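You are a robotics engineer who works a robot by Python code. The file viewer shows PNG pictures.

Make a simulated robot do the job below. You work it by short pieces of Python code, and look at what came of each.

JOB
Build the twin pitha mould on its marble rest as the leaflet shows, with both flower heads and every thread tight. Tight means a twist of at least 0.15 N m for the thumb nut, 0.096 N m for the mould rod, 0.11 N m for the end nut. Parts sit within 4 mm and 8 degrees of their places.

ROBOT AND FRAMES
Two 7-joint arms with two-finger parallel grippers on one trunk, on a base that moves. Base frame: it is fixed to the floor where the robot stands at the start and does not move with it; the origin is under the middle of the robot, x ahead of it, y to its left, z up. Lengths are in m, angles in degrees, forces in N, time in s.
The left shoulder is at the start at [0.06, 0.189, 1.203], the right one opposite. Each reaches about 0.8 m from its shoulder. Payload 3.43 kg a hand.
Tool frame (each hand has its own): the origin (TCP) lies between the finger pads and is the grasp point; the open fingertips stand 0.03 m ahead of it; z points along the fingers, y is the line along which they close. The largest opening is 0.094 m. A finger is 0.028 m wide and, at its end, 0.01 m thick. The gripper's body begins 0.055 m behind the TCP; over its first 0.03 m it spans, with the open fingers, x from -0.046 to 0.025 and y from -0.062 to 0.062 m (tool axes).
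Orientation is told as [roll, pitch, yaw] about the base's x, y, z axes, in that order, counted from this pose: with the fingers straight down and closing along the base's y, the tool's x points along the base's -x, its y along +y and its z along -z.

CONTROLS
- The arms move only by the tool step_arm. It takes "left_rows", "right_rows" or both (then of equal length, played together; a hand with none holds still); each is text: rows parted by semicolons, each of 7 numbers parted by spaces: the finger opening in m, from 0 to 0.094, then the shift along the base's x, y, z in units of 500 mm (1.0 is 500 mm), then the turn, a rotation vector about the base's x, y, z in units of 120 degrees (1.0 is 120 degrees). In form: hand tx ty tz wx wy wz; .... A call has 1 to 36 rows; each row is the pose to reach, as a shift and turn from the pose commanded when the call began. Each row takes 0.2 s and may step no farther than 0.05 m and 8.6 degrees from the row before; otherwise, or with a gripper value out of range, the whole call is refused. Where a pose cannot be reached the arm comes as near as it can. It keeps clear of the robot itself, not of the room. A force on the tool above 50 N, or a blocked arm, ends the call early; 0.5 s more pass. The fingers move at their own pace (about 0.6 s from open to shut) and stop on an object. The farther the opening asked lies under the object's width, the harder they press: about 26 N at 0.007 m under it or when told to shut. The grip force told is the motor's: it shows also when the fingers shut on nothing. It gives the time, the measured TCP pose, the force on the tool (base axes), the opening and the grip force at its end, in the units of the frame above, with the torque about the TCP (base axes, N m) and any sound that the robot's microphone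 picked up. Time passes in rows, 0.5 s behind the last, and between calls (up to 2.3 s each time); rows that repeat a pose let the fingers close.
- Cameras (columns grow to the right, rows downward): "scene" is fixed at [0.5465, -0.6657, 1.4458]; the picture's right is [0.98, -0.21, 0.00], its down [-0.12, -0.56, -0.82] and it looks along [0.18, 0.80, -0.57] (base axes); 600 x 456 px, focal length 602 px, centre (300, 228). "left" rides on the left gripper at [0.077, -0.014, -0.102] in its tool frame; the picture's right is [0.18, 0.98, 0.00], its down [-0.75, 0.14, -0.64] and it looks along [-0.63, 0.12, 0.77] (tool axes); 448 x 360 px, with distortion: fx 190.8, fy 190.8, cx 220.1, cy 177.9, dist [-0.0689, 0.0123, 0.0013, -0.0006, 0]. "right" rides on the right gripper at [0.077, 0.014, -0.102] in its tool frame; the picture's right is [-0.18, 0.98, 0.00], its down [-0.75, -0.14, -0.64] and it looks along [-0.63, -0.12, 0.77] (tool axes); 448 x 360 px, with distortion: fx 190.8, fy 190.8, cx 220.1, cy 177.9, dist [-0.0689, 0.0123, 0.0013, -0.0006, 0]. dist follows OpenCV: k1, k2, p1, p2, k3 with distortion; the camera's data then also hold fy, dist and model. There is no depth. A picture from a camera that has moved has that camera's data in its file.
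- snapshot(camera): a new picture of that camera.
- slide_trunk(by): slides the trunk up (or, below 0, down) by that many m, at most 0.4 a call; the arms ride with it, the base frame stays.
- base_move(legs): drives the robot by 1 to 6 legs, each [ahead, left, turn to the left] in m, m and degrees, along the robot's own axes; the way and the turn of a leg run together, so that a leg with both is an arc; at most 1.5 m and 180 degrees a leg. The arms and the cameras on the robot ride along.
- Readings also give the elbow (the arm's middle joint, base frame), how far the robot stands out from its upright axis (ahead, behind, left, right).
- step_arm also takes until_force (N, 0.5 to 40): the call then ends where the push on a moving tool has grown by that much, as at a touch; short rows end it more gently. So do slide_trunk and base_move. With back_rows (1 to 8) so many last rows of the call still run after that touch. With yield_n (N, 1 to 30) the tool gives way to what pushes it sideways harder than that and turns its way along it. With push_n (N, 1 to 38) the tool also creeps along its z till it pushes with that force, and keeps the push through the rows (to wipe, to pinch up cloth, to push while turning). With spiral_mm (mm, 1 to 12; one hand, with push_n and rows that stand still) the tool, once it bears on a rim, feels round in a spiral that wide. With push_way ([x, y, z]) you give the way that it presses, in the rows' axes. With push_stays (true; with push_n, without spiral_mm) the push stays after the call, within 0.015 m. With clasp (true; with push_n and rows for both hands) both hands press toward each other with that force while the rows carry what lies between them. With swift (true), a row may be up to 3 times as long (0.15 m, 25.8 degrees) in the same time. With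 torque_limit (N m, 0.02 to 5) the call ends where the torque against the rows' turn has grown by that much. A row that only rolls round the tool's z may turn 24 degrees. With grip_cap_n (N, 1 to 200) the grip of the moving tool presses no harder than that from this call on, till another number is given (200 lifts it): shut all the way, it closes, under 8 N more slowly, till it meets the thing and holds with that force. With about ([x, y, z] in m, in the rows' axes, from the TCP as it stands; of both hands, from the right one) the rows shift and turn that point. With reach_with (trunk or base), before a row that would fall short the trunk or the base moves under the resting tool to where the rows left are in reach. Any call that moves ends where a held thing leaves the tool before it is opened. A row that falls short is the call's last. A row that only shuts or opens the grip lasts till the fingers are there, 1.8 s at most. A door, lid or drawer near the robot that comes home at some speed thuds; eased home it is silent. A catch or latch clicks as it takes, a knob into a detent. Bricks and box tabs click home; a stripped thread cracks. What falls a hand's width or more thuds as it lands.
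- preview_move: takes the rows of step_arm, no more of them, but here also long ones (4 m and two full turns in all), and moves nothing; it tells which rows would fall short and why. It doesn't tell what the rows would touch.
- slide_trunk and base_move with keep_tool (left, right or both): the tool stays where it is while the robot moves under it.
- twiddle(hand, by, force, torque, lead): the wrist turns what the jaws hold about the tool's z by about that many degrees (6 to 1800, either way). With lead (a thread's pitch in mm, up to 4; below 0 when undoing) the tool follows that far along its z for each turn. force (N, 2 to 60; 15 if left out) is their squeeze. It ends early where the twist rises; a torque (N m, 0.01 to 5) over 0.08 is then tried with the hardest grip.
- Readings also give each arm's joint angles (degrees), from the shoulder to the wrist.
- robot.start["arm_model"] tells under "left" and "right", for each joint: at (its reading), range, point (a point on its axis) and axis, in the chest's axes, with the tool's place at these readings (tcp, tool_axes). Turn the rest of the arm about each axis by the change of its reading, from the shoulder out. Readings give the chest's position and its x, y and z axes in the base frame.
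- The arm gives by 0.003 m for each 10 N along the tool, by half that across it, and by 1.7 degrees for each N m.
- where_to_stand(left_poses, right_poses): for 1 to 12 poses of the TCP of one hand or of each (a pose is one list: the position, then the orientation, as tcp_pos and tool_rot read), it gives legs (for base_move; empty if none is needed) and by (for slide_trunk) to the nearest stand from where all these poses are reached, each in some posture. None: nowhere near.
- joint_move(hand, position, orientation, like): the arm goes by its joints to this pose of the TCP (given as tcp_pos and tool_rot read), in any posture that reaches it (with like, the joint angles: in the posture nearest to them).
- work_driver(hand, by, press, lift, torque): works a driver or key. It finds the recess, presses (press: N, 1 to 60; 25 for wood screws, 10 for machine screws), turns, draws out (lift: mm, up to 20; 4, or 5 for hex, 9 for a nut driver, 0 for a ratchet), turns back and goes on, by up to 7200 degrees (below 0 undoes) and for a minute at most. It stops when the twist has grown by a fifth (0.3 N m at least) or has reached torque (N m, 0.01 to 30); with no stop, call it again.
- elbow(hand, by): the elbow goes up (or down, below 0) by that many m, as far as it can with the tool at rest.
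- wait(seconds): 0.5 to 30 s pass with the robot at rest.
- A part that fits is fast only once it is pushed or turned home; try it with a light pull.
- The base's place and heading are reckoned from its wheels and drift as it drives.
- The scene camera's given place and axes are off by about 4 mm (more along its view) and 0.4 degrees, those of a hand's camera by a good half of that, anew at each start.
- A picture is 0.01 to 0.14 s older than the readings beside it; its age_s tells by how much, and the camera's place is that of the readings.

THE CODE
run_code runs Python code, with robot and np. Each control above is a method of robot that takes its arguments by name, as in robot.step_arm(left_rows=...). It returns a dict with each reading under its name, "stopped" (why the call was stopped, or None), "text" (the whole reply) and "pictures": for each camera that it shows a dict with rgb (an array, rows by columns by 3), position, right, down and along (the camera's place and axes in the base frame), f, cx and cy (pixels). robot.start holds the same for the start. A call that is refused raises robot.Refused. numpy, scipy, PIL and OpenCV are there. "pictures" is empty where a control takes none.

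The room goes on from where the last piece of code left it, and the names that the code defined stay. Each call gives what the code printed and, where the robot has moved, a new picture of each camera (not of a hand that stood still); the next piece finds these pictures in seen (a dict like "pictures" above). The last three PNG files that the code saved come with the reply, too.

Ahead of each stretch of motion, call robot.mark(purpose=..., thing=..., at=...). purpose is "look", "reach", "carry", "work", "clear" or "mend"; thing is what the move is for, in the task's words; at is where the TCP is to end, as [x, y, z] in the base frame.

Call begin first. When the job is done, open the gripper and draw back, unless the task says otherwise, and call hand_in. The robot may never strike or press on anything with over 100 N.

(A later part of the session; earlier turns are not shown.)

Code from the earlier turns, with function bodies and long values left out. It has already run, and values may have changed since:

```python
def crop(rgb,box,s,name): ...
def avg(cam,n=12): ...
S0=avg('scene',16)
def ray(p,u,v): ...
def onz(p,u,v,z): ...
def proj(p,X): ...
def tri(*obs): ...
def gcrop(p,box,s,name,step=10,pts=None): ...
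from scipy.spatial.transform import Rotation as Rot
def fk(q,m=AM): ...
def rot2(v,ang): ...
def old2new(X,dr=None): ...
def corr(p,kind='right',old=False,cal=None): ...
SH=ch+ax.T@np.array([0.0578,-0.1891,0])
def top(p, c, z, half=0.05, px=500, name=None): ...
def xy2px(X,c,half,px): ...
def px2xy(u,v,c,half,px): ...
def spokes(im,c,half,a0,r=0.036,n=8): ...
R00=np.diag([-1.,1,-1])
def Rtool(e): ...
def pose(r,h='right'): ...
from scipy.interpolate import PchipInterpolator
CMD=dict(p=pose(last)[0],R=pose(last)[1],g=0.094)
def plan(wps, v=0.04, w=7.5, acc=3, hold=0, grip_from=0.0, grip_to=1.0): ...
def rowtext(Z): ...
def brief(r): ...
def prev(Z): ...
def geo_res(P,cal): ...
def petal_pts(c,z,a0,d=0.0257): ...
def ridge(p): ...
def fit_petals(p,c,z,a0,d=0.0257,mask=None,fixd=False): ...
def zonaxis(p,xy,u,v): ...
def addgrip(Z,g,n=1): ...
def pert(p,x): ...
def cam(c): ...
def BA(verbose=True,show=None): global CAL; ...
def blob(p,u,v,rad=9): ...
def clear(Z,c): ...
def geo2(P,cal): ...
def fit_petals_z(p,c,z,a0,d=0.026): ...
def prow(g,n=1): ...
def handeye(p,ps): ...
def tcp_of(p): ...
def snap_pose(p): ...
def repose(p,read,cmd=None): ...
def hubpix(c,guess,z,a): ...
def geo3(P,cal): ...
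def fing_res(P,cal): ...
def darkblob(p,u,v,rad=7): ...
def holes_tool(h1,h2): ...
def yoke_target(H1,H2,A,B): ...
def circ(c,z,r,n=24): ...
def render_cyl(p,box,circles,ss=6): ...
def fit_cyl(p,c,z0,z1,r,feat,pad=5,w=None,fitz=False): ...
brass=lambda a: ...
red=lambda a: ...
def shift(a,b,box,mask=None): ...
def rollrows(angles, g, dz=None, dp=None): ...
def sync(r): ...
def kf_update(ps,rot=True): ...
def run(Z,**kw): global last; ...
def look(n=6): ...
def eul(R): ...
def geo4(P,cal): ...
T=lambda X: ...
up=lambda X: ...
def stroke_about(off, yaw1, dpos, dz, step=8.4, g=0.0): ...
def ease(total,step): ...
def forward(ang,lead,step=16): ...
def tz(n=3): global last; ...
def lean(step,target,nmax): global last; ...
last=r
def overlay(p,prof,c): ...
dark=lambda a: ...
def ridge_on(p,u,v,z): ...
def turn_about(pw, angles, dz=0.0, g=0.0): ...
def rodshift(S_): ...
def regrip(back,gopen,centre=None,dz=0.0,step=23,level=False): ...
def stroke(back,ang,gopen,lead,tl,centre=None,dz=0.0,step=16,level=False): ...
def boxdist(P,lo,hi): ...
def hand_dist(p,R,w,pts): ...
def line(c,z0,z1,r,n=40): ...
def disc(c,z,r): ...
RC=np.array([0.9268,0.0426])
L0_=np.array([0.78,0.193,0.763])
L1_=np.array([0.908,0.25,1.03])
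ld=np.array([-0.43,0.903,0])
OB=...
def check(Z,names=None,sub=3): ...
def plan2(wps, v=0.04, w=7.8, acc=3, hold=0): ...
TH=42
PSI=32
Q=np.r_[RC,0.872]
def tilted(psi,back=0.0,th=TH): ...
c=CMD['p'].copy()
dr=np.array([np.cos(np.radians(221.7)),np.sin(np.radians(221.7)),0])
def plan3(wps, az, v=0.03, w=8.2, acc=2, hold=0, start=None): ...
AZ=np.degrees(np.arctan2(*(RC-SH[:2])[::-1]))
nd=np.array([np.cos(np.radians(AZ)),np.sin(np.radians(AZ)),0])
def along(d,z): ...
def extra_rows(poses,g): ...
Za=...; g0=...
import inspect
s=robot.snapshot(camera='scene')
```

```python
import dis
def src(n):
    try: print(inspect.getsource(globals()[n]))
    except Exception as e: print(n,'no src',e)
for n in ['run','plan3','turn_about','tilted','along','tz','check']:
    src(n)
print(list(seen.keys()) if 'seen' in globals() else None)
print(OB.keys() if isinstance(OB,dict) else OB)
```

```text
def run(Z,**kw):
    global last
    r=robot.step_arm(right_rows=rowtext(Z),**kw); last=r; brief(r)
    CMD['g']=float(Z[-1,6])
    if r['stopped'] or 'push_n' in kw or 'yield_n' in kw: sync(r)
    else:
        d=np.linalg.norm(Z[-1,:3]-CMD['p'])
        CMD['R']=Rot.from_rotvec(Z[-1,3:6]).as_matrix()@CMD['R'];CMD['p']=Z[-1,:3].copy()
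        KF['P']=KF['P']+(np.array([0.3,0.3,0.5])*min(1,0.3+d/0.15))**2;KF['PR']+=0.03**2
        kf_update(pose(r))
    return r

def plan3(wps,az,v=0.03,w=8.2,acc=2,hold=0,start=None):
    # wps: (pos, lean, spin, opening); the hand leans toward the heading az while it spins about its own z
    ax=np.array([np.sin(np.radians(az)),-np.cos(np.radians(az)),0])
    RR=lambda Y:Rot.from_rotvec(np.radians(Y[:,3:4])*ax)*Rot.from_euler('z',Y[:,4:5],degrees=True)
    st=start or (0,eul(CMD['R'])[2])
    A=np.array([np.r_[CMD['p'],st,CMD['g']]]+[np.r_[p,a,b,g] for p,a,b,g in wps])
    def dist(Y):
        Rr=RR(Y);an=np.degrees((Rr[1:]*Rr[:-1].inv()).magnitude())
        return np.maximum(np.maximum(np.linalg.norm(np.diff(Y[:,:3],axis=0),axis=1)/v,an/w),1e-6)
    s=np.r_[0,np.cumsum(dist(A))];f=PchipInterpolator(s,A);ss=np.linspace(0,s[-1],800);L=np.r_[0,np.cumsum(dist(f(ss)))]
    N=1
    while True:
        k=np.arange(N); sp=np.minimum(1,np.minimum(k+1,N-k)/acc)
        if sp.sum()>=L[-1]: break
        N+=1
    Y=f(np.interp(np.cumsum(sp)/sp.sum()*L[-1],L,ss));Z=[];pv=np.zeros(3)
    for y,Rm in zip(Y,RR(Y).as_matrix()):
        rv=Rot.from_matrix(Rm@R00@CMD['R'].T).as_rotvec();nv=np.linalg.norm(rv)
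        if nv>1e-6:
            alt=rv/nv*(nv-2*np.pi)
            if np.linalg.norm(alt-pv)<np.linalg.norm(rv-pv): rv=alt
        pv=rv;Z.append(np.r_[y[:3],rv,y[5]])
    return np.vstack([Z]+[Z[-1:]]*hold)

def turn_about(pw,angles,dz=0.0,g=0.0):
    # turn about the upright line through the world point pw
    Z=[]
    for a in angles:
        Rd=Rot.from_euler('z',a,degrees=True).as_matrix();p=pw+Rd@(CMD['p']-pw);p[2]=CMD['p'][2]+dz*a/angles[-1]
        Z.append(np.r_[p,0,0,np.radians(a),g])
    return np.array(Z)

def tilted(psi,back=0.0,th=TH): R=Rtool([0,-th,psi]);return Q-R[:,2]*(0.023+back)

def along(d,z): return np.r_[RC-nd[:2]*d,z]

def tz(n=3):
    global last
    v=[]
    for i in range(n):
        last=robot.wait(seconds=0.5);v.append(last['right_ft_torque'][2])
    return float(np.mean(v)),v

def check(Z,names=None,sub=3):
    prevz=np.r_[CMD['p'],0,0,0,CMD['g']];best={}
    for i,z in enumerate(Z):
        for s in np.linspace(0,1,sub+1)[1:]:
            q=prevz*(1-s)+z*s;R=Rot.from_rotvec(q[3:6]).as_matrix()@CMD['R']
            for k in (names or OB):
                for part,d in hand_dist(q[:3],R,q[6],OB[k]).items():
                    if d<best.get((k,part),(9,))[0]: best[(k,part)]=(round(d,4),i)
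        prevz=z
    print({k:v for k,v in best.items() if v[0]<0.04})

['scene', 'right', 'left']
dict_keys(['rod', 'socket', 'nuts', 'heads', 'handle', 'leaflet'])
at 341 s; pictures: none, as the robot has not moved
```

```python
th=42
robot.mark(purpose='reach',thing='mould rod',at=[float(x) for x in tilted(AZ,0,th)])
c=CMD['p'].copy()
g0=CMD['g'];CMD['g']=0.03
Za=plan3([(c+dr*0.035+[0,0,0.006],0,-132,0.03),(along(0.075,1.025),0,-80,0.03),(along(0.085,1.005),10,-20,0.032),(along(0.075,0.96),28,12,0.034),(tilted(AZ,0.04,th),th,AZ,0.034)],AZ,hold=1)
CMD['g']=g0
Za=np.vstack([prow(0.03),Za])
print(len(Za));check(Za);prev(Za)
print(np.round(Za,3))
```

```text
25
{('rod', 'finger'): (-0.0004, 0), ('rod', 'body'): (0.0221, 0), ('socket', 'finger'): (0.0253, 23), ('nuts', 'finger'): (0.0398, 24)}
25 rows: every row is in reach
[[ 0.927  0.043  1.008  0.     0.     0.     0.03 ]
 [ 0.916  0.033  1.011  0.001  0.001  0.035  0.03 ]
 [ 0.897  0.019  1.015  0.001  0.001  0.147  0.03 ]
 [ 0.885  0.016  1.018  0.001  0.001  0.289  0.03 ]
 [ 0.877  0.015  1.021  0.001  0.001  0.43   0.03 ]
 [ 0.87   0.014  1.022  0.001  0.001  0.572  0.03 ]
 [ 0.865  0.013  1.024  0.001  0.001  0.714  0.03 ]
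 [ 0.861  0.013  1.025  0.     0.002  0.855  0.03 ]
 [ 0.859  0.012  1.025  0.     0.002  0.997  0.03 ]
 [ 0.857  0.011  1.025 -0.    -0.002  1.138  0.03 ]
 [ 0.855  0.011  1.023 -0.003 -0.013  1.28   0.03 ]
 [ 0.853  0.01   1.022 -0.01  -0.031  1.42   0.03 ]
 [ 0.852  0.009  1.019 -0.022 -0.055  1.559  0.031]
 [ 0.851  0.009  1.016 -0.039 -0.084  1.698  0.031]
 [ 0.85   0.008  1.012 -0.064 -0.115  1.834  0.031]
 [ 0.849  0.008  1.008 -0.096 -0.148  1.97   0.032]
 [ 0.849  0.008  1.003 -0.136 -0.182  2.103  0.032]
 [ 0.85   0.008  0.996 -0.195 -0.228  2.228  0.033]
 [ 0.852  0.009  0.987 -0.273 -0.282  2.343  0.033]
 [ 0.854  0.01   0.976 -0.37  -0.34   2.447  0.034]
 [ 0.857  0.012  0.963 -0.486 -0.4    2.537  0.034]
 [ 0.865  0.015  0.948 -0.624 -0.461  2.607  0.034]
 [ 0.88   0.022  0.929 -0.783 -0.527  2.648  0.034]
 [ 0.888  0.025  0.919 -0.869 -0.559  2.659  0.034]
 [ 0.888  0.025  0.919 -0.869 -0.559  2.659  0.034]]
at 341 s; pictures: scene
```

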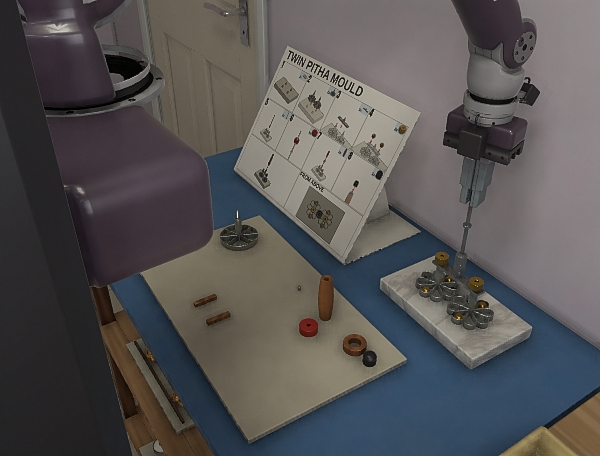

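```python
r=run(Za)
print(r['text'][:900])
P=look()
print(P['tcp'])
```

```text
t 346.6 stopped None pos [0.8869, 0.0257, 0.9188] rot [-0.3, -41.8, 24.2] F [0.4, 0.4, -0.8] T [-0.01, 0.02, 0.03] w 0.0333 gf 0.0 q [93.1, 64.3, 49.9, 62.0, 0.0, -38.0, -0.1] chest z 1.3674
    {"right joints allow a turn about the tool's z of": [170.0, -170.0]}
t: 346.6
left_tcp_pos: [-0.1134, 0.0853, 1.1521]
left_tool_rot: [-0.1, 0.0, 117.2]
left_force: [0.2, -0.3, 0.5]
left_ft_torque: [-0.04, -0.01, 0.01]
left_gripper_width: 0.0941
left_grasp_force: 0.0
left_joint angles: [2.4, 51.6, 2.6, 82.6, 0.0, 43.2, -2.4]
left_elbow: [-0.0095, -0.096, 1.5302]
right_tcp_pos: [0.8869, 0.0257, 0.9188]
right_tool_rot: [-0.3, -41.8, 24.2]
right_force: [0.4, 0.4, -0.8]
right_ft_torque: [-0.01, 0.02, 0.03]
right_gripper_width: 0.0333
right_grasp_force: 0.0
right_joint angles: [93.1, 64.3, 49.9, 62.0, 0.0, -38.0, -0.1]
right_elbow: [0.7118, -0.052, 1.3368]
right joints allow a turn about the tool's z of: [170.0, -170.0]
trunk travel left (down, up): [-0.939, 0.051]
robot x, y, heading: [0.3251, -0.2998, 117.4]
stands out: [0.59, 0.265, 0.27, 0.684]
chest position: [0.3219, -0.3017, 1.3674]
chest axes: [[-0.4566, 0.8897, -0.001], [-0.8897, -0.4566, 0.0011], [0.0
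(array([0.8874, 0.0257, 0.9184]), array([[-0.6796, -0.4068,  0.6104],
       [-0.3047,  0.9135,  0.2696],
       [-0.6673, -0.0028, -0.7448]]))
at 347 s; pictures: scene, right
```

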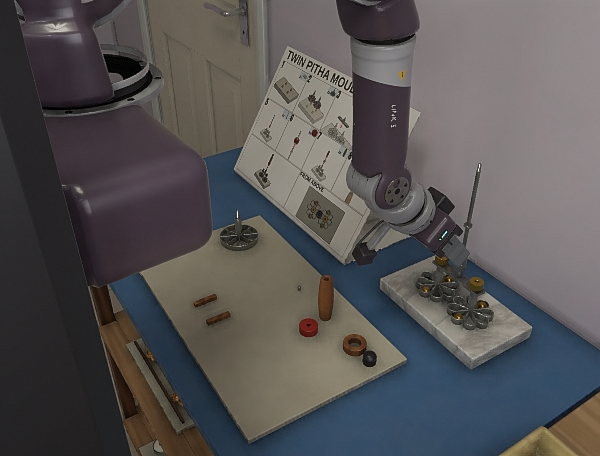

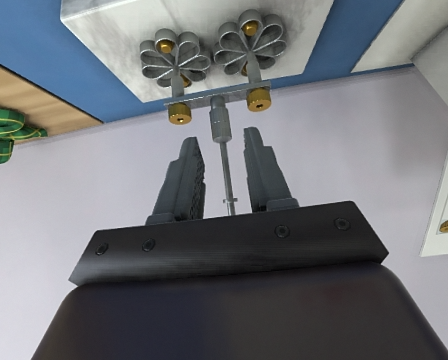

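```python
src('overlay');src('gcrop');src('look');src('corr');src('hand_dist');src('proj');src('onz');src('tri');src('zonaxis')
Pc=corr(P)
pts=overlay(Pc,[(0.852,0.00875),(0.880,0.00875),(0.937,0.00675)],RC)
```

```text
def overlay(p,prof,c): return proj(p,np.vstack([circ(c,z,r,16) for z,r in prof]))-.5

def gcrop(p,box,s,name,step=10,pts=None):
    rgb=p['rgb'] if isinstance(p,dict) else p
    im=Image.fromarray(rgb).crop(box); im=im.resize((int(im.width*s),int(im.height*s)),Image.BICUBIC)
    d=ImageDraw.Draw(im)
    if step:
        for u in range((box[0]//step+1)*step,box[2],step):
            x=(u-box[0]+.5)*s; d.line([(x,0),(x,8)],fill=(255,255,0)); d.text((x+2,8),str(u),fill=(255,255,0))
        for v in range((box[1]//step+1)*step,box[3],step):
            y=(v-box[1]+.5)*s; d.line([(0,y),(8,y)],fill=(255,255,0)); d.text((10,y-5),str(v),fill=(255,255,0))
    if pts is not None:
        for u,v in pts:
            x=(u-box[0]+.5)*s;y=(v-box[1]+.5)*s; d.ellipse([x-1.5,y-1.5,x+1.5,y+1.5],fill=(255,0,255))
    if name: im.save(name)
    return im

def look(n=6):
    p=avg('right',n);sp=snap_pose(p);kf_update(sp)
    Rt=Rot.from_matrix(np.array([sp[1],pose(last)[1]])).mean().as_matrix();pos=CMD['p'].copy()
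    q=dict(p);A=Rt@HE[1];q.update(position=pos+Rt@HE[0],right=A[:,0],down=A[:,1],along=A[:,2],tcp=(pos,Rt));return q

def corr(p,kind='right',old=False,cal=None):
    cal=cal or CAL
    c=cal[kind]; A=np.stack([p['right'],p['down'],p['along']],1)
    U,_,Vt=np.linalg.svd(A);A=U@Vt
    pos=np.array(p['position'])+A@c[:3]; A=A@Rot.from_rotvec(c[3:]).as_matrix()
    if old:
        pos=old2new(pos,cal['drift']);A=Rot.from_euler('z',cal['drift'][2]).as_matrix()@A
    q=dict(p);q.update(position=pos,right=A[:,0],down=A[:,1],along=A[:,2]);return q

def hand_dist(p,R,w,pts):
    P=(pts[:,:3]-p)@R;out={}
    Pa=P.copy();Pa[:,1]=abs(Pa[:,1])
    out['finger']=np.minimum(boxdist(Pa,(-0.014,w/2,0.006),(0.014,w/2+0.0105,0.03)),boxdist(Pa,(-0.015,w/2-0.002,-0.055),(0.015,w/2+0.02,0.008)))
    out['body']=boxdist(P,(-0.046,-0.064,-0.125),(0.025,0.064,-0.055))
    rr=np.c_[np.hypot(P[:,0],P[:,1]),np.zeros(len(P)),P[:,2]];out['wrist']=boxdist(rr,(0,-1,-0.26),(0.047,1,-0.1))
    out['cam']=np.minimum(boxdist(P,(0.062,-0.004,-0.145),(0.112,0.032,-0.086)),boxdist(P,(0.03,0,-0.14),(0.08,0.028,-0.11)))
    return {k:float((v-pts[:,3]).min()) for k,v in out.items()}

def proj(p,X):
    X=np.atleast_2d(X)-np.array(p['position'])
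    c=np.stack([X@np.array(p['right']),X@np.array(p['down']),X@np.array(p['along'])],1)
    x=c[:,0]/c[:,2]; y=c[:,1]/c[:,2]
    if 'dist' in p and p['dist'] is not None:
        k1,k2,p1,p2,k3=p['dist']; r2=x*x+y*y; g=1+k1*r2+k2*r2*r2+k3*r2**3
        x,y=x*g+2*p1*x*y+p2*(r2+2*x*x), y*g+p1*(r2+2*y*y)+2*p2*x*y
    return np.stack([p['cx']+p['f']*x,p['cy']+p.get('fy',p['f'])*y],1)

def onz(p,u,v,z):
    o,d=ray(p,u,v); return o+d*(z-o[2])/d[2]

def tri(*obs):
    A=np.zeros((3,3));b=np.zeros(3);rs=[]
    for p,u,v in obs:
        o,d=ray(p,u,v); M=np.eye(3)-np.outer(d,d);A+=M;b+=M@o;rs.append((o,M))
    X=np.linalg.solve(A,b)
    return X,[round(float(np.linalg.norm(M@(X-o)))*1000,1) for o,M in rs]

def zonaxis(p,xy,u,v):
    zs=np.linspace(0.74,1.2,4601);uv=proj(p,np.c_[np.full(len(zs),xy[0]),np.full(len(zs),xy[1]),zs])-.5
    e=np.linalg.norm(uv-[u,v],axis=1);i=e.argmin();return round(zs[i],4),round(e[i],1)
at 347 s; pictures: none, as the robot has not moved
```

```python
pts=overlay(P,[(0.852,0.00875),(0.880,0.00875),(0.937,0.00675)],RC)
gcrop(P,(160,60,290,230),6,'a.png',pts=pts)
print(tilted(AZ,0,42),CMD)
```

```text
[0.9127 0.0363 0.8891] {'p': array([0.8874, 0.0257, 0.9184]), 'R': array([[-0.6788, -0.4074,  0.6109],
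       [-0.3032,  0.9132,  0.2722],
       [-0.6688, -0.0005, -0.7434]]), 'g': 0.034}
at 347 s; pictures: a.png
```

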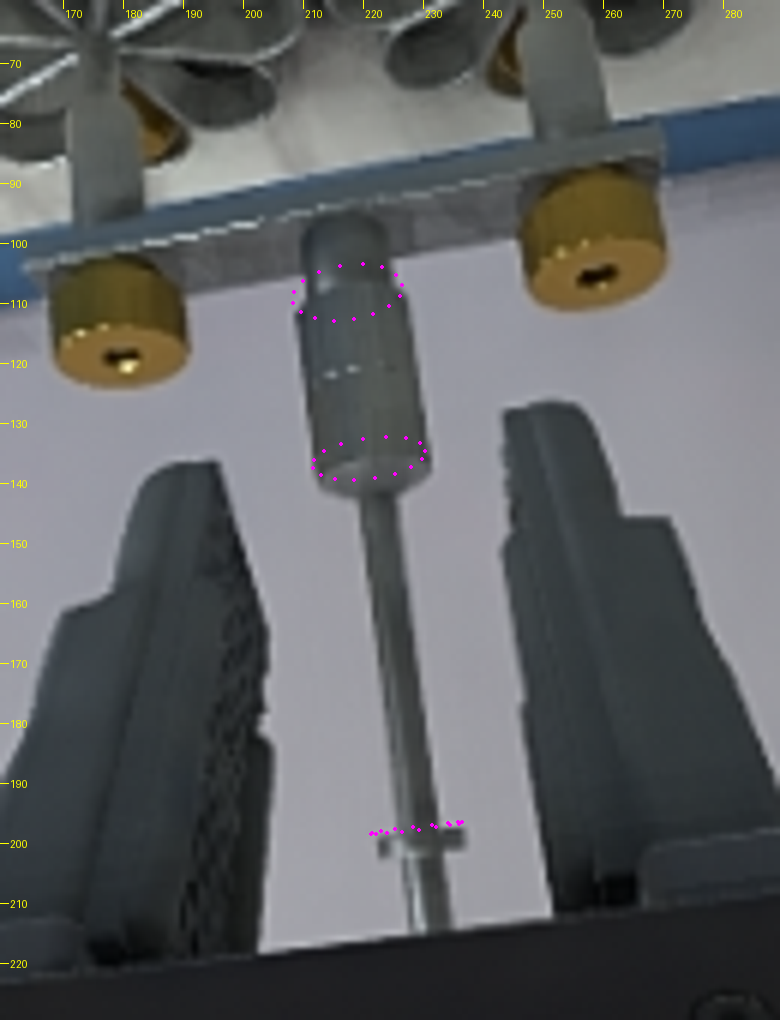

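```python
Q=np.r_[RC,0.8735]
tp=tilted(AZ,0,42)
Z=plan3([(tp,42,AZ,0.028)],AZ,v=0.012,start=(42,AZ),hold=1)
check(Z);print(len(Z))
r=run(Z)
t0,v=tz(2);print(t0,v, last['right_force'],last['right_ft_torque'])
P=look()
pts=overlay(P,[(0.853,0.00875),(0.8825,0.00875)],RC)
gcrop(P,(160,80,290,230),6,'a.png',pts=pts)
```

```text
{('rod', 'finger'): (0.0088, 5), ('rod', 'body'): (0.0148, 4), ('socket', 'finger'): (0.0053, 5), ('nuts', 'finger'): (0.0055, 5)}
6
t 348.2 stopped None pos [0.9128, 0.0352, 0.8913] rot [0.0, -41.8, 23.9] F [0.2, 1.1, 0.4] T [0.02, 0.02, 0.03] w 0.0275 gf 0.2 q [93.5, 74.2, 43.5, 52.9, -0.4, -32.4, 0.2] chest z 1.3674
    {"right joints allow a turn about the tool's z of": [170.0, -170.0]}
-0.01 [-0.02, 0.0] [-0.1, -0.3, -0.1] [-0.01, 0.01, 0.0]
at 349 s; pictures: scene, right, a.png
```

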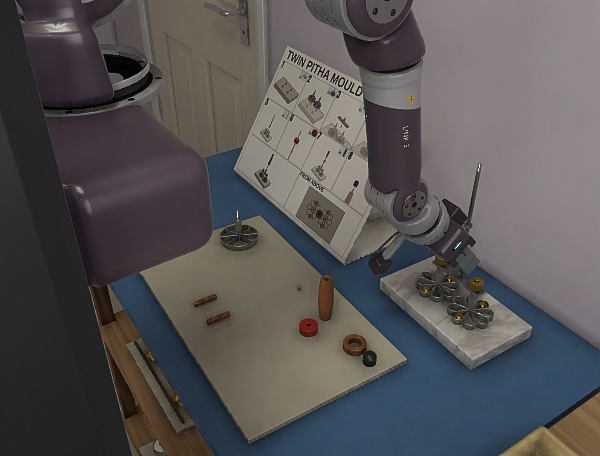

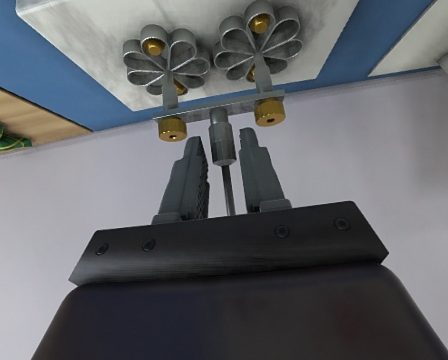

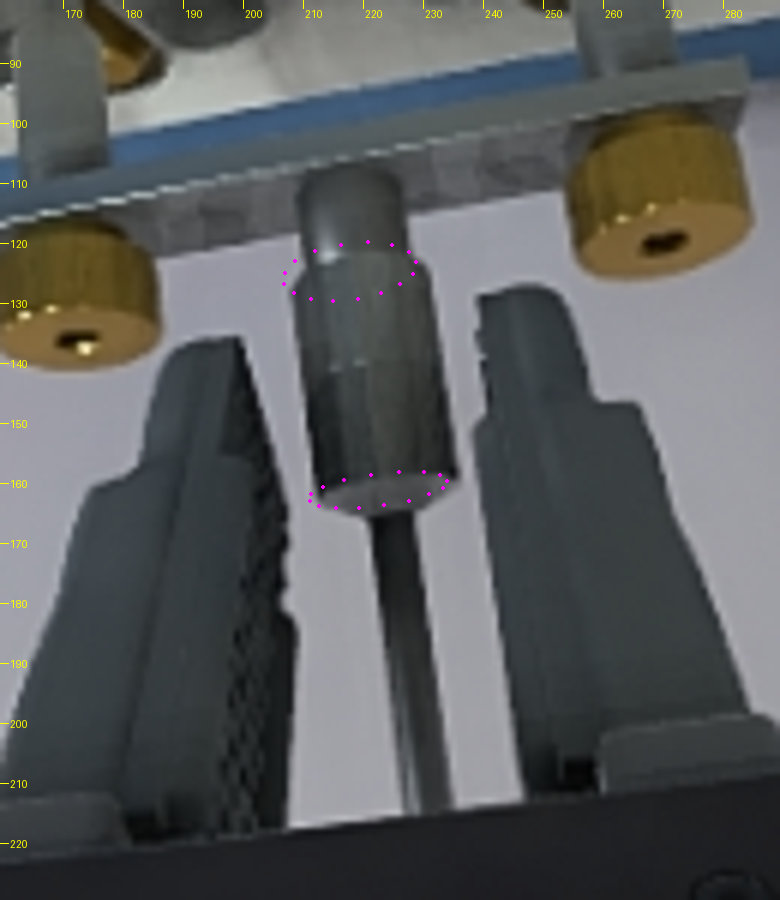

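```python
robot.mark(purpose='work',thing='mould rod',at=[float(x) for x in CMD['p']])
Z=prow(0.0,1);Z[:,:3]+=CMD['R'][:,1]*0.0004
r=run(Z)
def axt(n=2,pw=None):
    global last
    pw=np.r_[RC,0.87] if pw is None else pw
    F=[];T=[]
    for i in range(n):
        last=robot.wait(seconds=0.5);F.append(last['right_force']);T.append(last['right_ft_torque'])
    F=np.mean(F,0);T=np.mean(T,0);M=T+np.cross(CMD['p']-pw,F)
    print('F',np.round(F,2),'T',np.round(T,3),'M about axis',np.round(M,3),'w',last['right_gripper_width'],'gf',last['right_grasp_force'])
    return M[2]
m0=axt(2)
P=look()
Pgrip=P
gcrop(P,(160,80,290,230),6,'a.png')
Zt=turn_about(np.r_[RC,0.87],-np.arange(1,11)*3.0)
prev(Zt);check(Zt)
```

```text
t 349.8 stopped None pos [0.9123, 0.0355, 0.8912] rot [-0.2, -41.7, 24.1] F [1.2, -0.4, 0.2] T [-0.01, -0.04, -0.02] w 0.0171 gf 26.1 q [93.3, 74.2, 43.6, 52.9, -0.2, -32.5, 0.0] chest z 1.3674
    {"right joints allow a turn about the tool's z of": [170.0, -170.0]}
F [0.7 0.5 0.4] T [-0.01  -0.03   0.015] M about axis [-0.023 -0.01   0.012] w 0.0171 gf 25.3
10 rows: every row is in reach
{('rod', 'finger'): (-0.0032, 0), ('rod', 'body'): (0.0151, 9), ('socket', 'finger'): (0.0, 0), ('nuts', 'finger'): (0.0158, 9)}
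at 351 s; pictures: scene, right, a.png
```

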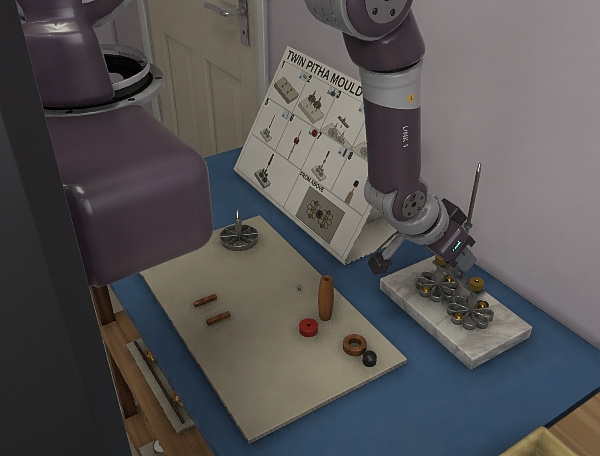

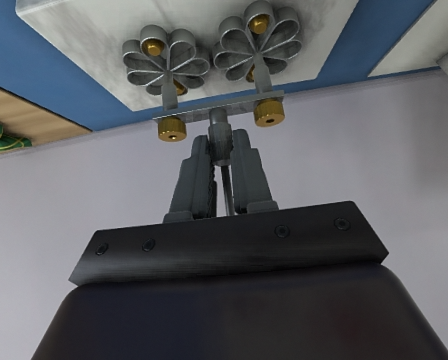

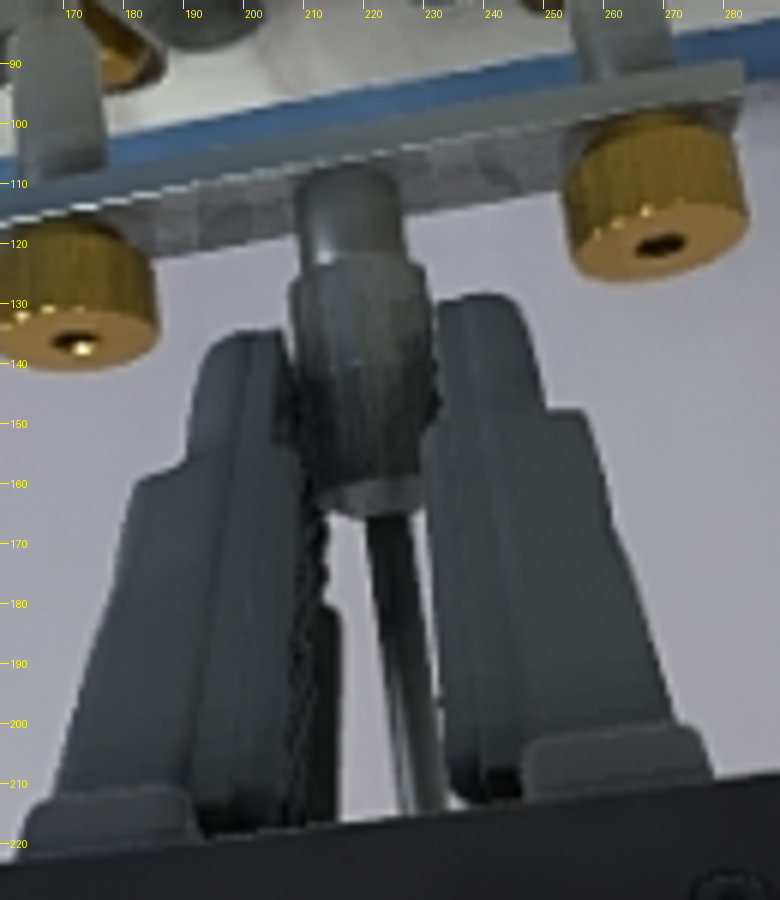

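```python
Zt=turn_about(np.r_[RC,0.87],-np.arange(1,13)*3.0)
robot.mark(purpose='work',thing='mould rod',at=[float(x) for x in Zt[-1,:3]])
r=run(Zt,torque_limit=0.14)
print(r['text'][:300])
m=axt(2)
P=look()
gcrop(P,(160,80,290,230),6,'a.png')
```

```text
t 353.4 stopped stopped in row 9 (right hand): the torque grew by the amount asked; the commanded pose is now the measured one pos [0.9102, 0.0422, 0.8916] rot [-0.5, -42.2, -0.9] F [0.3, 0.1, 0.5] T [-0.02, 0.01, -0.05] w 0.0165 gf 25.6 q [83.3, 78.5, 36.0, 53.9, 45.2, -33.1, -12.7] chest z 1.3674
    {"right joints allow a turn about the tool's z of": [220.0, -160.0], 'stopped in row 9 (right hand)': 'the torque grew by the amount asked; the commanded pose is now the measured one'}
t: 353.4
left_tcp_pos: [-0.1133, 0.0855, 1.1522]
left_tool_rot: [0.0, 0.0, 117.2]
left_force: [0.4, -0.4, 0.1]
left_ft_torque: [-0.01, 0.0, 0.01]
left_gripper_width: 0.0941
left_grasp_force: 0.1
left_joint angles: [2.4, 51.6, 2.6, 82.7, 0.0, 43.1, -2.5]
left_elbow: [-0.0095, -0.096, 1.5302]
right_tc
F [-1.25  0.05  0.05] T [-0.045  0.015 -0.065] M about axis [-0.046 -0.011 -0.066] w 0.0165 gf 26.2
at 354 s; pictures: scene, right, a.png
```

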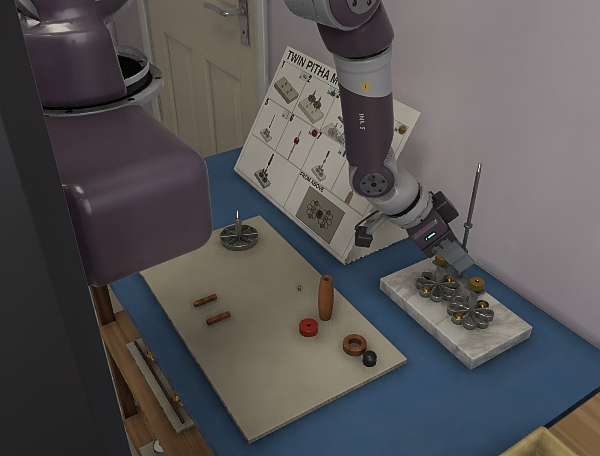

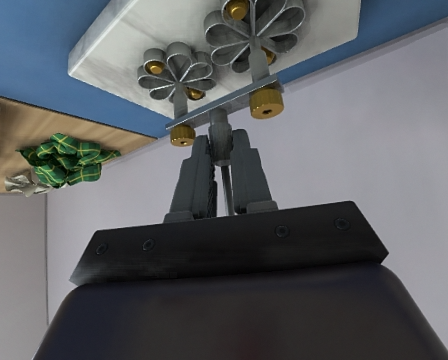

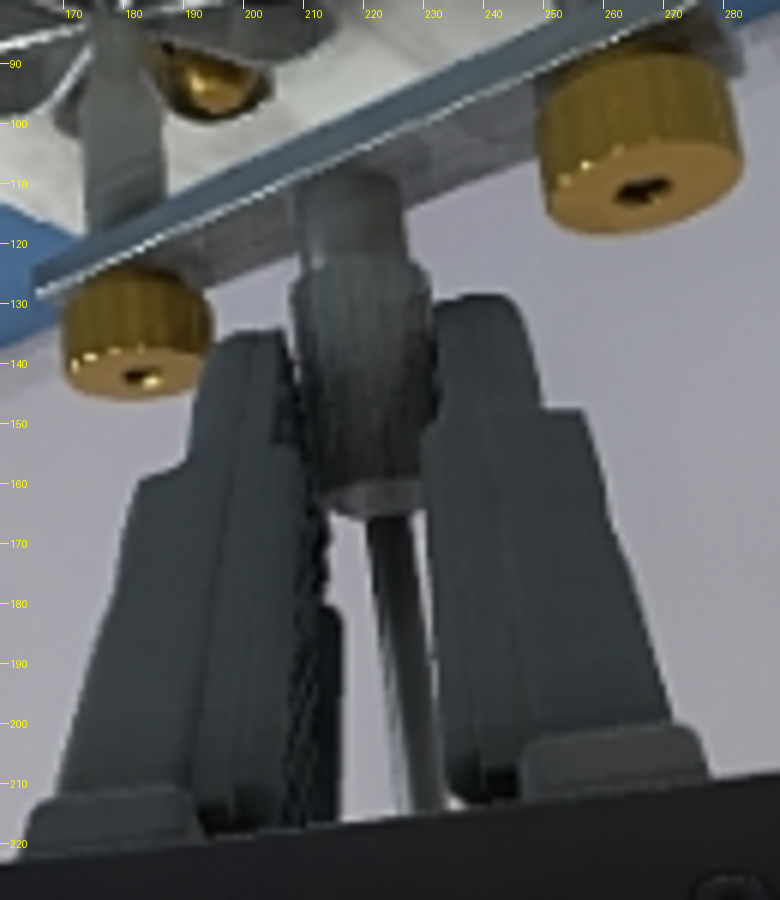

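```python
pw=np.r_[RC,0.87];tot=0
for k in range(6):
    st=3.0 if k==0 else 2.0
    Zt=turn_about(pw,np.array([-st/2,-st]));Zt=np.vstack([Zt,Zt[-1:],Zt[-1:],Zt[-1:]])
    r=run(Zt);tot+=st
    M=np.array(r['right_ft_torque'])+np.cross(CMD['p']-pw,r['right_force'])
    print(tot,np.round(M,3))
    if M[2]>0.135: break
m=axt(2)
```

```text
t 355.5 stopped None pos [0.9103, 0.0431, 0.8909] rot [-0.5, -42.0, -3.3] F [-1.4, -1.5, 0.9] T [-0.02, 0.0, 0.06] w 0.0168 gf 26.0 q [82.4, 79.5, 34.2, 54.0, 50.2, -33.2, -14.6] chest z 1.3674
    {'right_mean force': [-0.54, -0.91, 0.51], "right joints allow a turn about the tool's z of": [220.0, -160.0]}
3.0 [ 0.011 -0.014  0.086]
t 356.6 stopped None pos [0.9102, 0.0434, 0.891] rot [-0.4, -42.0, -5.3] F [-1.3, -1.6, 0.2] T [-0.04, 0.0, 0.1] w 0.0168 gf 25.8 q [81.8, 80.2, 32.9, 54.1, 53.7, -33.3, -15.8] chest z 1.3674
    {'right_mean force': [-1.06, -0.98, 0.04], "right joints allow a turn about the tool's z of": [220.0, -160.0]}
5.0 [-0.007 -0.024  0.128]
t 357.7 stopped None pos [0.9102, 0.0438, 0.891] rot [-0.3, -42.0, -7.5] F [-0.3, 1.6, -0.4] T [0.07, 0.0, 0.21] w 0.0168 gf 25.3 q [81.4, 80.8, 31.8, 54.2, 56.7, -33.4, -16.8] chest z 1.3674
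    {'right_mean force': [-0.92, 1.54, 0.59], "right joints allow a turn about the tool's z of": [220.0, -160.0]}
7.0 [ 0.036 -0.013  0.184]
F [-0.5   1.8   0.85] T [0.04  0.    0.215] M about axis [0.004 0.004 0.186] w 0.0168 gf 26.1
at 359 s; pictures: scene, right
```

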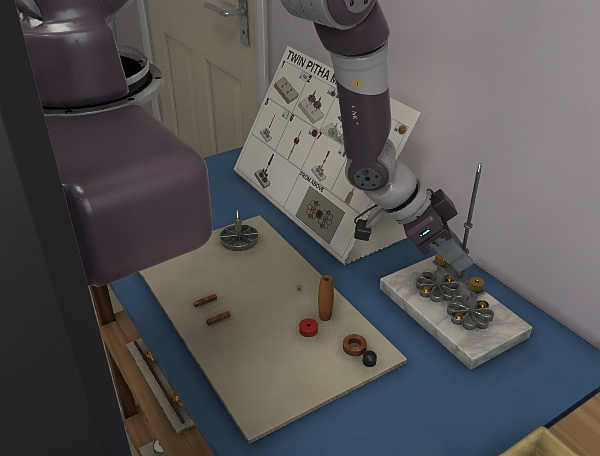

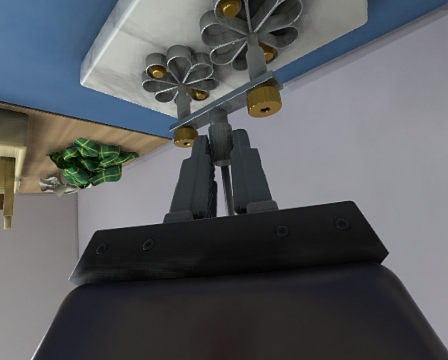

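```python
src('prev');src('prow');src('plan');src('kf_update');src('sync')
e=eul(CMD['R']);print(e,CMD['p'])
RING=np.array([0.6851,0.0256]);HAN=np.array([0.7166,0.0527])
az=e[2];c=CMD['p'].copy();tzv=CMD['R'][:,2]
g0=CMD['g'];CMD['g']=0.03
Zb=plan3([(c-tzv*0.035,42,az,0.03),(np.array([0.80,0.042,0.955]),22,10,0.04),(np.array([0.705,0.03,0.93]),3,35,0.046),(np.r_[RING,0.875],0,40.7,0.046)],az,start=(42,az),hold=1,v=0.035)
CMD['g']=g0
Zb=np.vstack([prow(0.03),Zb])
print(len(Zb));check(Zb);prev(Zb)
Zd=Zb.copy();Zd=np.vstack([Zd,Zd[-1:],Zd[-1:]]);Zd[-2,2]=0.84;Zd[-1,2]=0.801;prev(Zd);check(Zd,['handle'])
print(np.round(Zb,3))
```

```text
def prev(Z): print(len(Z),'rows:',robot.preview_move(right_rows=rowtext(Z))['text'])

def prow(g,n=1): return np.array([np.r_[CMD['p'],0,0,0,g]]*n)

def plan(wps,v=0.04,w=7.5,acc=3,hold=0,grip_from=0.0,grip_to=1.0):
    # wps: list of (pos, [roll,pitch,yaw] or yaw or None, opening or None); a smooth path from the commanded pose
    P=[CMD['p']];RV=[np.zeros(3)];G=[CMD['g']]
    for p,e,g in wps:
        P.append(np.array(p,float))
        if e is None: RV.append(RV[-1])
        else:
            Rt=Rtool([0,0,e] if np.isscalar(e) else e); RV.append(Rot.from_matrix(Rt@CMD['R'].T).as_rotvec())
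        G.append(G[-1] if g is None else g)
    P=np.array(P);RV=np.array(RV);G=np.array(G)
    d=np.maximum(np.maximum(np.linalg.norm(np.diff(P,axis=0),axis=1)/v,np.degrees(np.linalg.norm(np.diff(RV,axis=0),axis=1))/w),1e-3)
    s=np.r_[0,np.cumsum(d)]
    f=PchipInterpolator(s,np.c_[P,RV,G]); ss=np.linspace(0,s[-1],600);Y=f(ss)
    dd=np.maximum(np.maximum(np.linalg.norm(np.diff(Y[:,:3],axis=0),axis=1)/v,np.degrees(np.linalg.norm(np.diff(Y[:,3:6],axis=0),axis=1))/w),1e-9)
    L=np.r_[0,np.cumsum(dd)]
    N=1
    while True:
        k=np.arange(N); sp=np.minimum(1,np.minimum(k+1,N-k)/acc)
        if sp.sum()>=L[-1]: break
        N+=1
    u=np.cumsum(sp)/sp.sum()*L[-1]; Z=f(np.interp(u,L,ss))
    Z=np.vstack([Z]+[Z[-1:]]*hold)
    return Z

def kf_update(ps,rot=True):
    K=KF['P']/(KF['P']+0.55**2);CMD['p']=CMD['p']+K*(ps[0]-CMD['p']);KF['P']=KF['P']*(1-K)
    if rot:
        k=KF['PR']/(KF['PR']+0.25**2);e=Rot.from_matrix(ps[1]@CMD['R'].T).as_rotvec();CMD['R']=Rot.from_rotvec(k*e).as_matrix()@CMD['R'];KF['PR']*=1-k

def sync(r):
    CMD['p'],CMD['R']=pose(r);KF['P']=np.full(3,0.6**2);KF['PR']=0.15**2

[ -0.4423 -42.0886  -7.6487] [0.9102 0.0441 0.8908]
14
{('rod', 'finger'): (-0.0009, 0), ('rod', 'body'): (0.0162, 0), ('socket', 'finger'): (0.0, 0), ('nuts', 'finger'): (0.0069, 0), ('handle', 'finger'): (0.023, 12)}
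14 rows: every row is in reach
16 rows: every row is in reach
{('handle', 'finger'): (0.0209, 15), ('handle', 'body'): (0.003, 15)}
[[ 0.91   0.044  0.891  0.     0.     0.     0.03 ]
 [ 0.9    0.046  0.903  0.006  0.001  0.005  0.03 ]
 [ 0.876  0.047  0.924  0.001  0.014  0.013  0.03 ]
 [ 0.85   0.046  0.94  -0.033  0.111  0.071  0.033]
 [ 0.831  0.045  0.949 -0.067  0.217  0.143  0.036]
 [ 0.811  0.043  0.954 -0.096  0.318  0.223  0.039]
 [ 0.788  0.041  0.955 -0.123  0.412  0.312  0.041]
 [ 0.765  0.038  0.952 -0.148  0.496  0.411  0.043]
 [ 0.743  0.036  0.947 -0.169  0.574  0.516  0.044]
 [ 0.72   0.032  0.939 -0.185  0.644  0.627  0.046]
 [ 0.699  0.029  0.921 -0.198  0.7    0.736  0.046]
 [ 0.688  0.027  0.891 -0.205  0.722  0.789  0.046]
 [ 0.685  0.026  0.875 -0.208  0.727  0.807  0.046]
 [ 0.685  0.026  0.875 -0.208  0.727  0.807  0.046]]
at 359 s; pictures: scene
```

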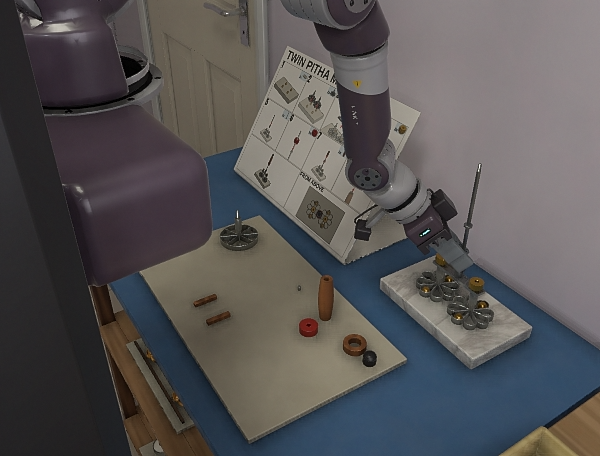

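```python
robot.mark(purpose='reach',thing='red ring',at=[float(RING[0]),float(RING[1]),0.801])
r=run(Zb)
P=look();P_ring1=P
pts=np.vstack([overlay(P,[(0.7809,0.0145),(0.7677,0.0145),(0.7809,0.0035)],RING),overlay(P,[(0.8486,0.0095),(0.8486,0.0035)],HAN)])
gcrop(P,(160,60,290,220),6,'a.png',pts=pts)
Sr=avg('scene',8)
gcrop(Sr,(380,150,540,370),4,'b.png')
```

```text
t 362.2 stopped None pos [0.6854, 0.0261, 0.8744] rot [-0.1, -0.3, 40.2] F [-0.1, -1.0, 0.3] T [0.01, 0.0, 0.03] w 0.0457 gf 0.0 q [76.8, 56.4, 61.5, 61.9, 29.9, 0.1, -29.7] chest z 1.3672
    {"right joints allow a turn about the tool's z of": [330.0, -330.0]}
at 362 s; pictures: scene, right, a.png, b.png
```

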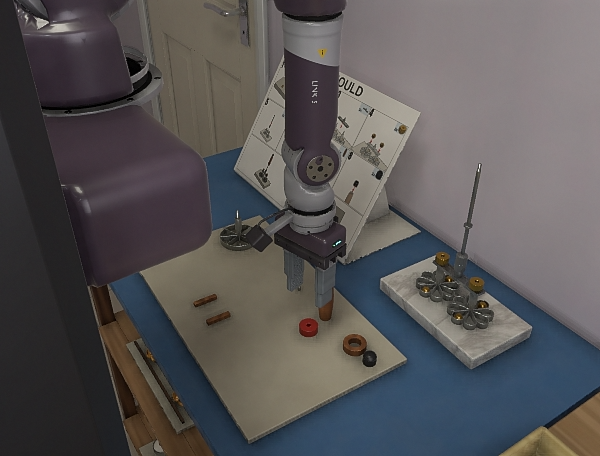

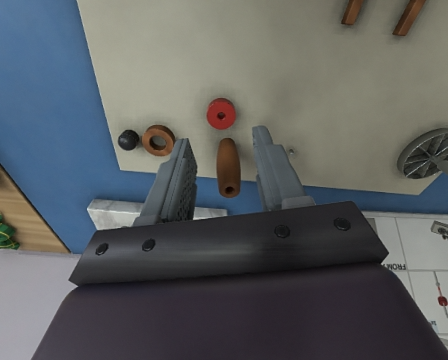

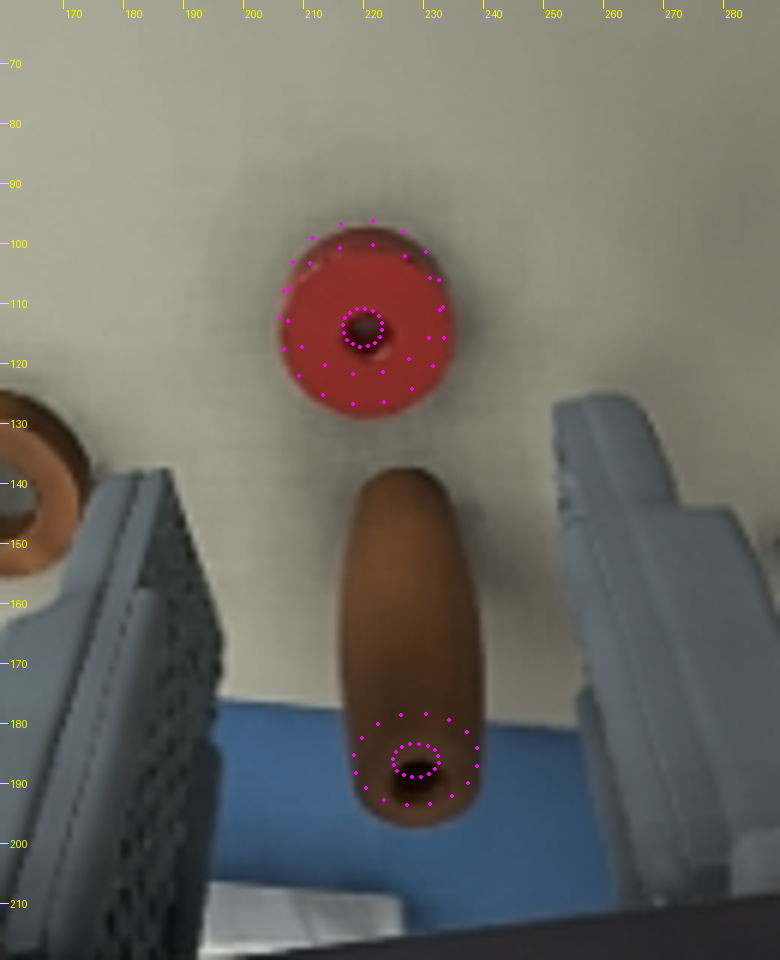

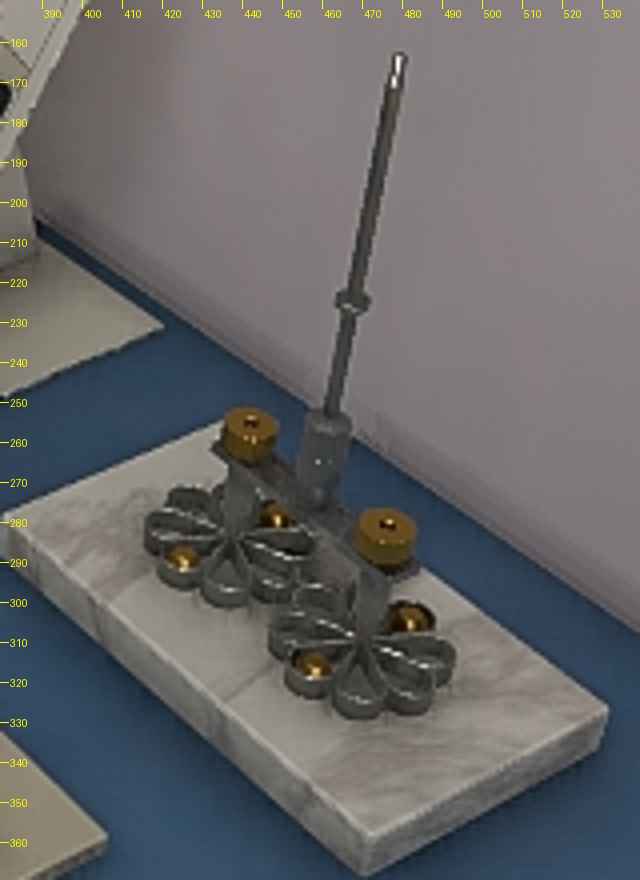

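```python
from scipy.optimize import least_squares
from scipy.ndimage import map_coordinates
import cv2
def edgepts(p,score,c,r0,r1,angs,level=None):
    # sub-pixel outline of a blob: along rays from the pixel c, where the score crosses half way
    out=[]
    for a in angs:
        rs=np.arange(r0,r1,0.1);u=c[0]+rs*np.cos(a);v=c[1]+rs*np.sin(a)
        s=map_coordinates(score,[v,u],order=1)
        lv=(s[:8].mean()+s[-8:].mean())/2 if level is None else level
        sg=np.sign(s[0]-lv);i=np.where(np.sign(s-lv)!=sg)[0]
        if len(i): out.append((u[i[0]],v[i[0]]))
    return np.array(out)
def sil_res(p,E,c,prof):
    uv=proj(p,np.vstack([circ(c,z,r,72) for z,r in prof]))-.5
    h=cv2.convexHull(uv.astype(np.float32)*100)
    return np.array([cv2.pointPolygonTest(h,(float(u*100),float(v*100)),True)/100 for u,v in E])
rgb=P['rgb'].astype(float);G=rgb[...,1]
E=edgepts(P,G,(220.6,113),10,20,np.radians(np.arange(0,360,10)))
f=lambda x:sil_res(P,E,x[:2]/1000,[(0.7677,x[2]/1000),(0.7809,x[2]/1000)])
s=least_squares(f,np.r_[RING*1000,14.5],diff_step=None,x_scale=1,jac='3-point',method='trf',**{'xtol':1e-9}) if False else None
def lsq(f,x0,h=0.05,it=12):
    x=np.array(x0,float)
    for k in range(it):
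        r0=f(x);J=np.stack([(f(x+h*e)-f(x-h*e))/(2*h) for e in np.eye(len(x))],1)
        x=x-np.linalg.lstsq(J,r0,rcond=None)[0]
    return x,float(np.sqrt(np.mean(f(x)**2)))
print(lsq(f,np.r_[RING*1000,14.5]))
f2=lambda x:sil_res(P,E,x[:2]/1000,[(0.7677,x[2]/1000),(x[3]/1000,x[2]/1000)])
print(lsq(f2,np.r_[RING*1000,14.5,780.9]))
print('hole',onz(P,220.6+.5,115.3+.5,0.7809))
for z in (0.846,0.8486,0.851,0.853): print(z,onz(P,229+.5,189.5+.5,z))
print('base near edge',onz(P,226.5+.5,137.5+.5,0.7677))
Sc=corr(S0,'scene',True)
gcrop(S0,(290,260,390,380),8,'b.png',pts=np.vstack([overlay(Sc,[(0.8486,0.0095),(0.7677,0.0095)],HAN),overlay(Sc,[(0.7809,0.0145)],RING)]))
```

```text
(array([686.2291,  27.4668,  15.5924]), 0.17923779983011226)
(array([686.6188,  27.7009,  15.8769, 779.0962]), 0.1430606341067286)
hole [0.6859 0.0268 0.7809]
0.846 [0.722  0.0563 0.846 ]
0.8486 [0.72   0.0549 0.8486]
0.851 [0.718  0.0537 0.851 ]
0.853 [0.7164 0.0526 0.853 ]
base near edge [0.7113 0.0497 0.7677]
at 362 s; pictures: b.png
```

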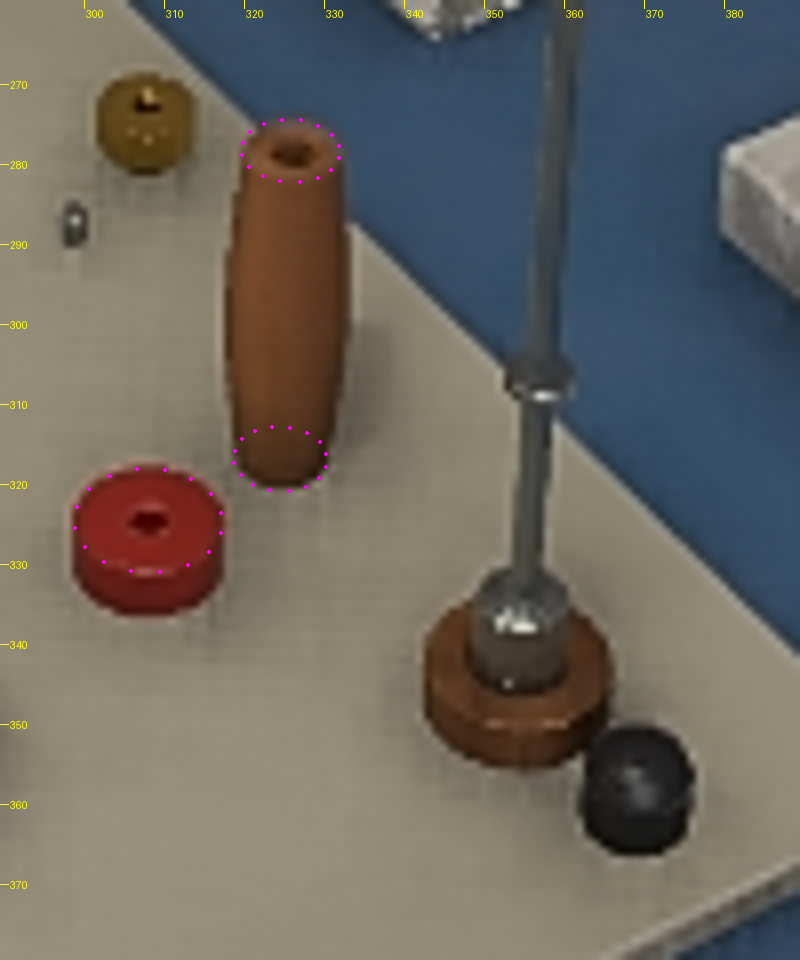

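```python
RING=np.array([0.6857,0.0268])
Z=plan([(np.r_[RING,0.84],40.7,0.044),(np.r_[RING,0.803],40.7,0.042)],v=0.02,acc=2,hold=1)
print(len(Z))
r=run(Z)
P=look();P_ring2=P
pts=np.vstack([overlay(P,[(0.7809,0.0145),(0.7677,0.0145),(0.7809,0.0035)],RING),overlay(P,[(0.7677,0.0095)],HAN)])
gcrop(P,(170,100,280,220),7,'a.png',pts=pts)
Sr=avg('scene',8)
gcrop(Sr,(260,230,390,380),6,'b.png')
```

```text
6
t 363.8 stopped None pos [0.685, 0.0279, 0.8037] rot [0.0, 0.4, 40.6] F [0.3, 0.2, 0.5] T [-0.03, 0.02, 0.0] w 0.0418 gf 0.2 q [76.8, 77.2, 49.9, 53.1, 29.0, 0.2, -29.1] chest z 1.3672
    {"right joints allow a turn about the tool's z of": [330.0, -330.0]}
at 364 s; pictures: scene, right, a.png, b.png
```

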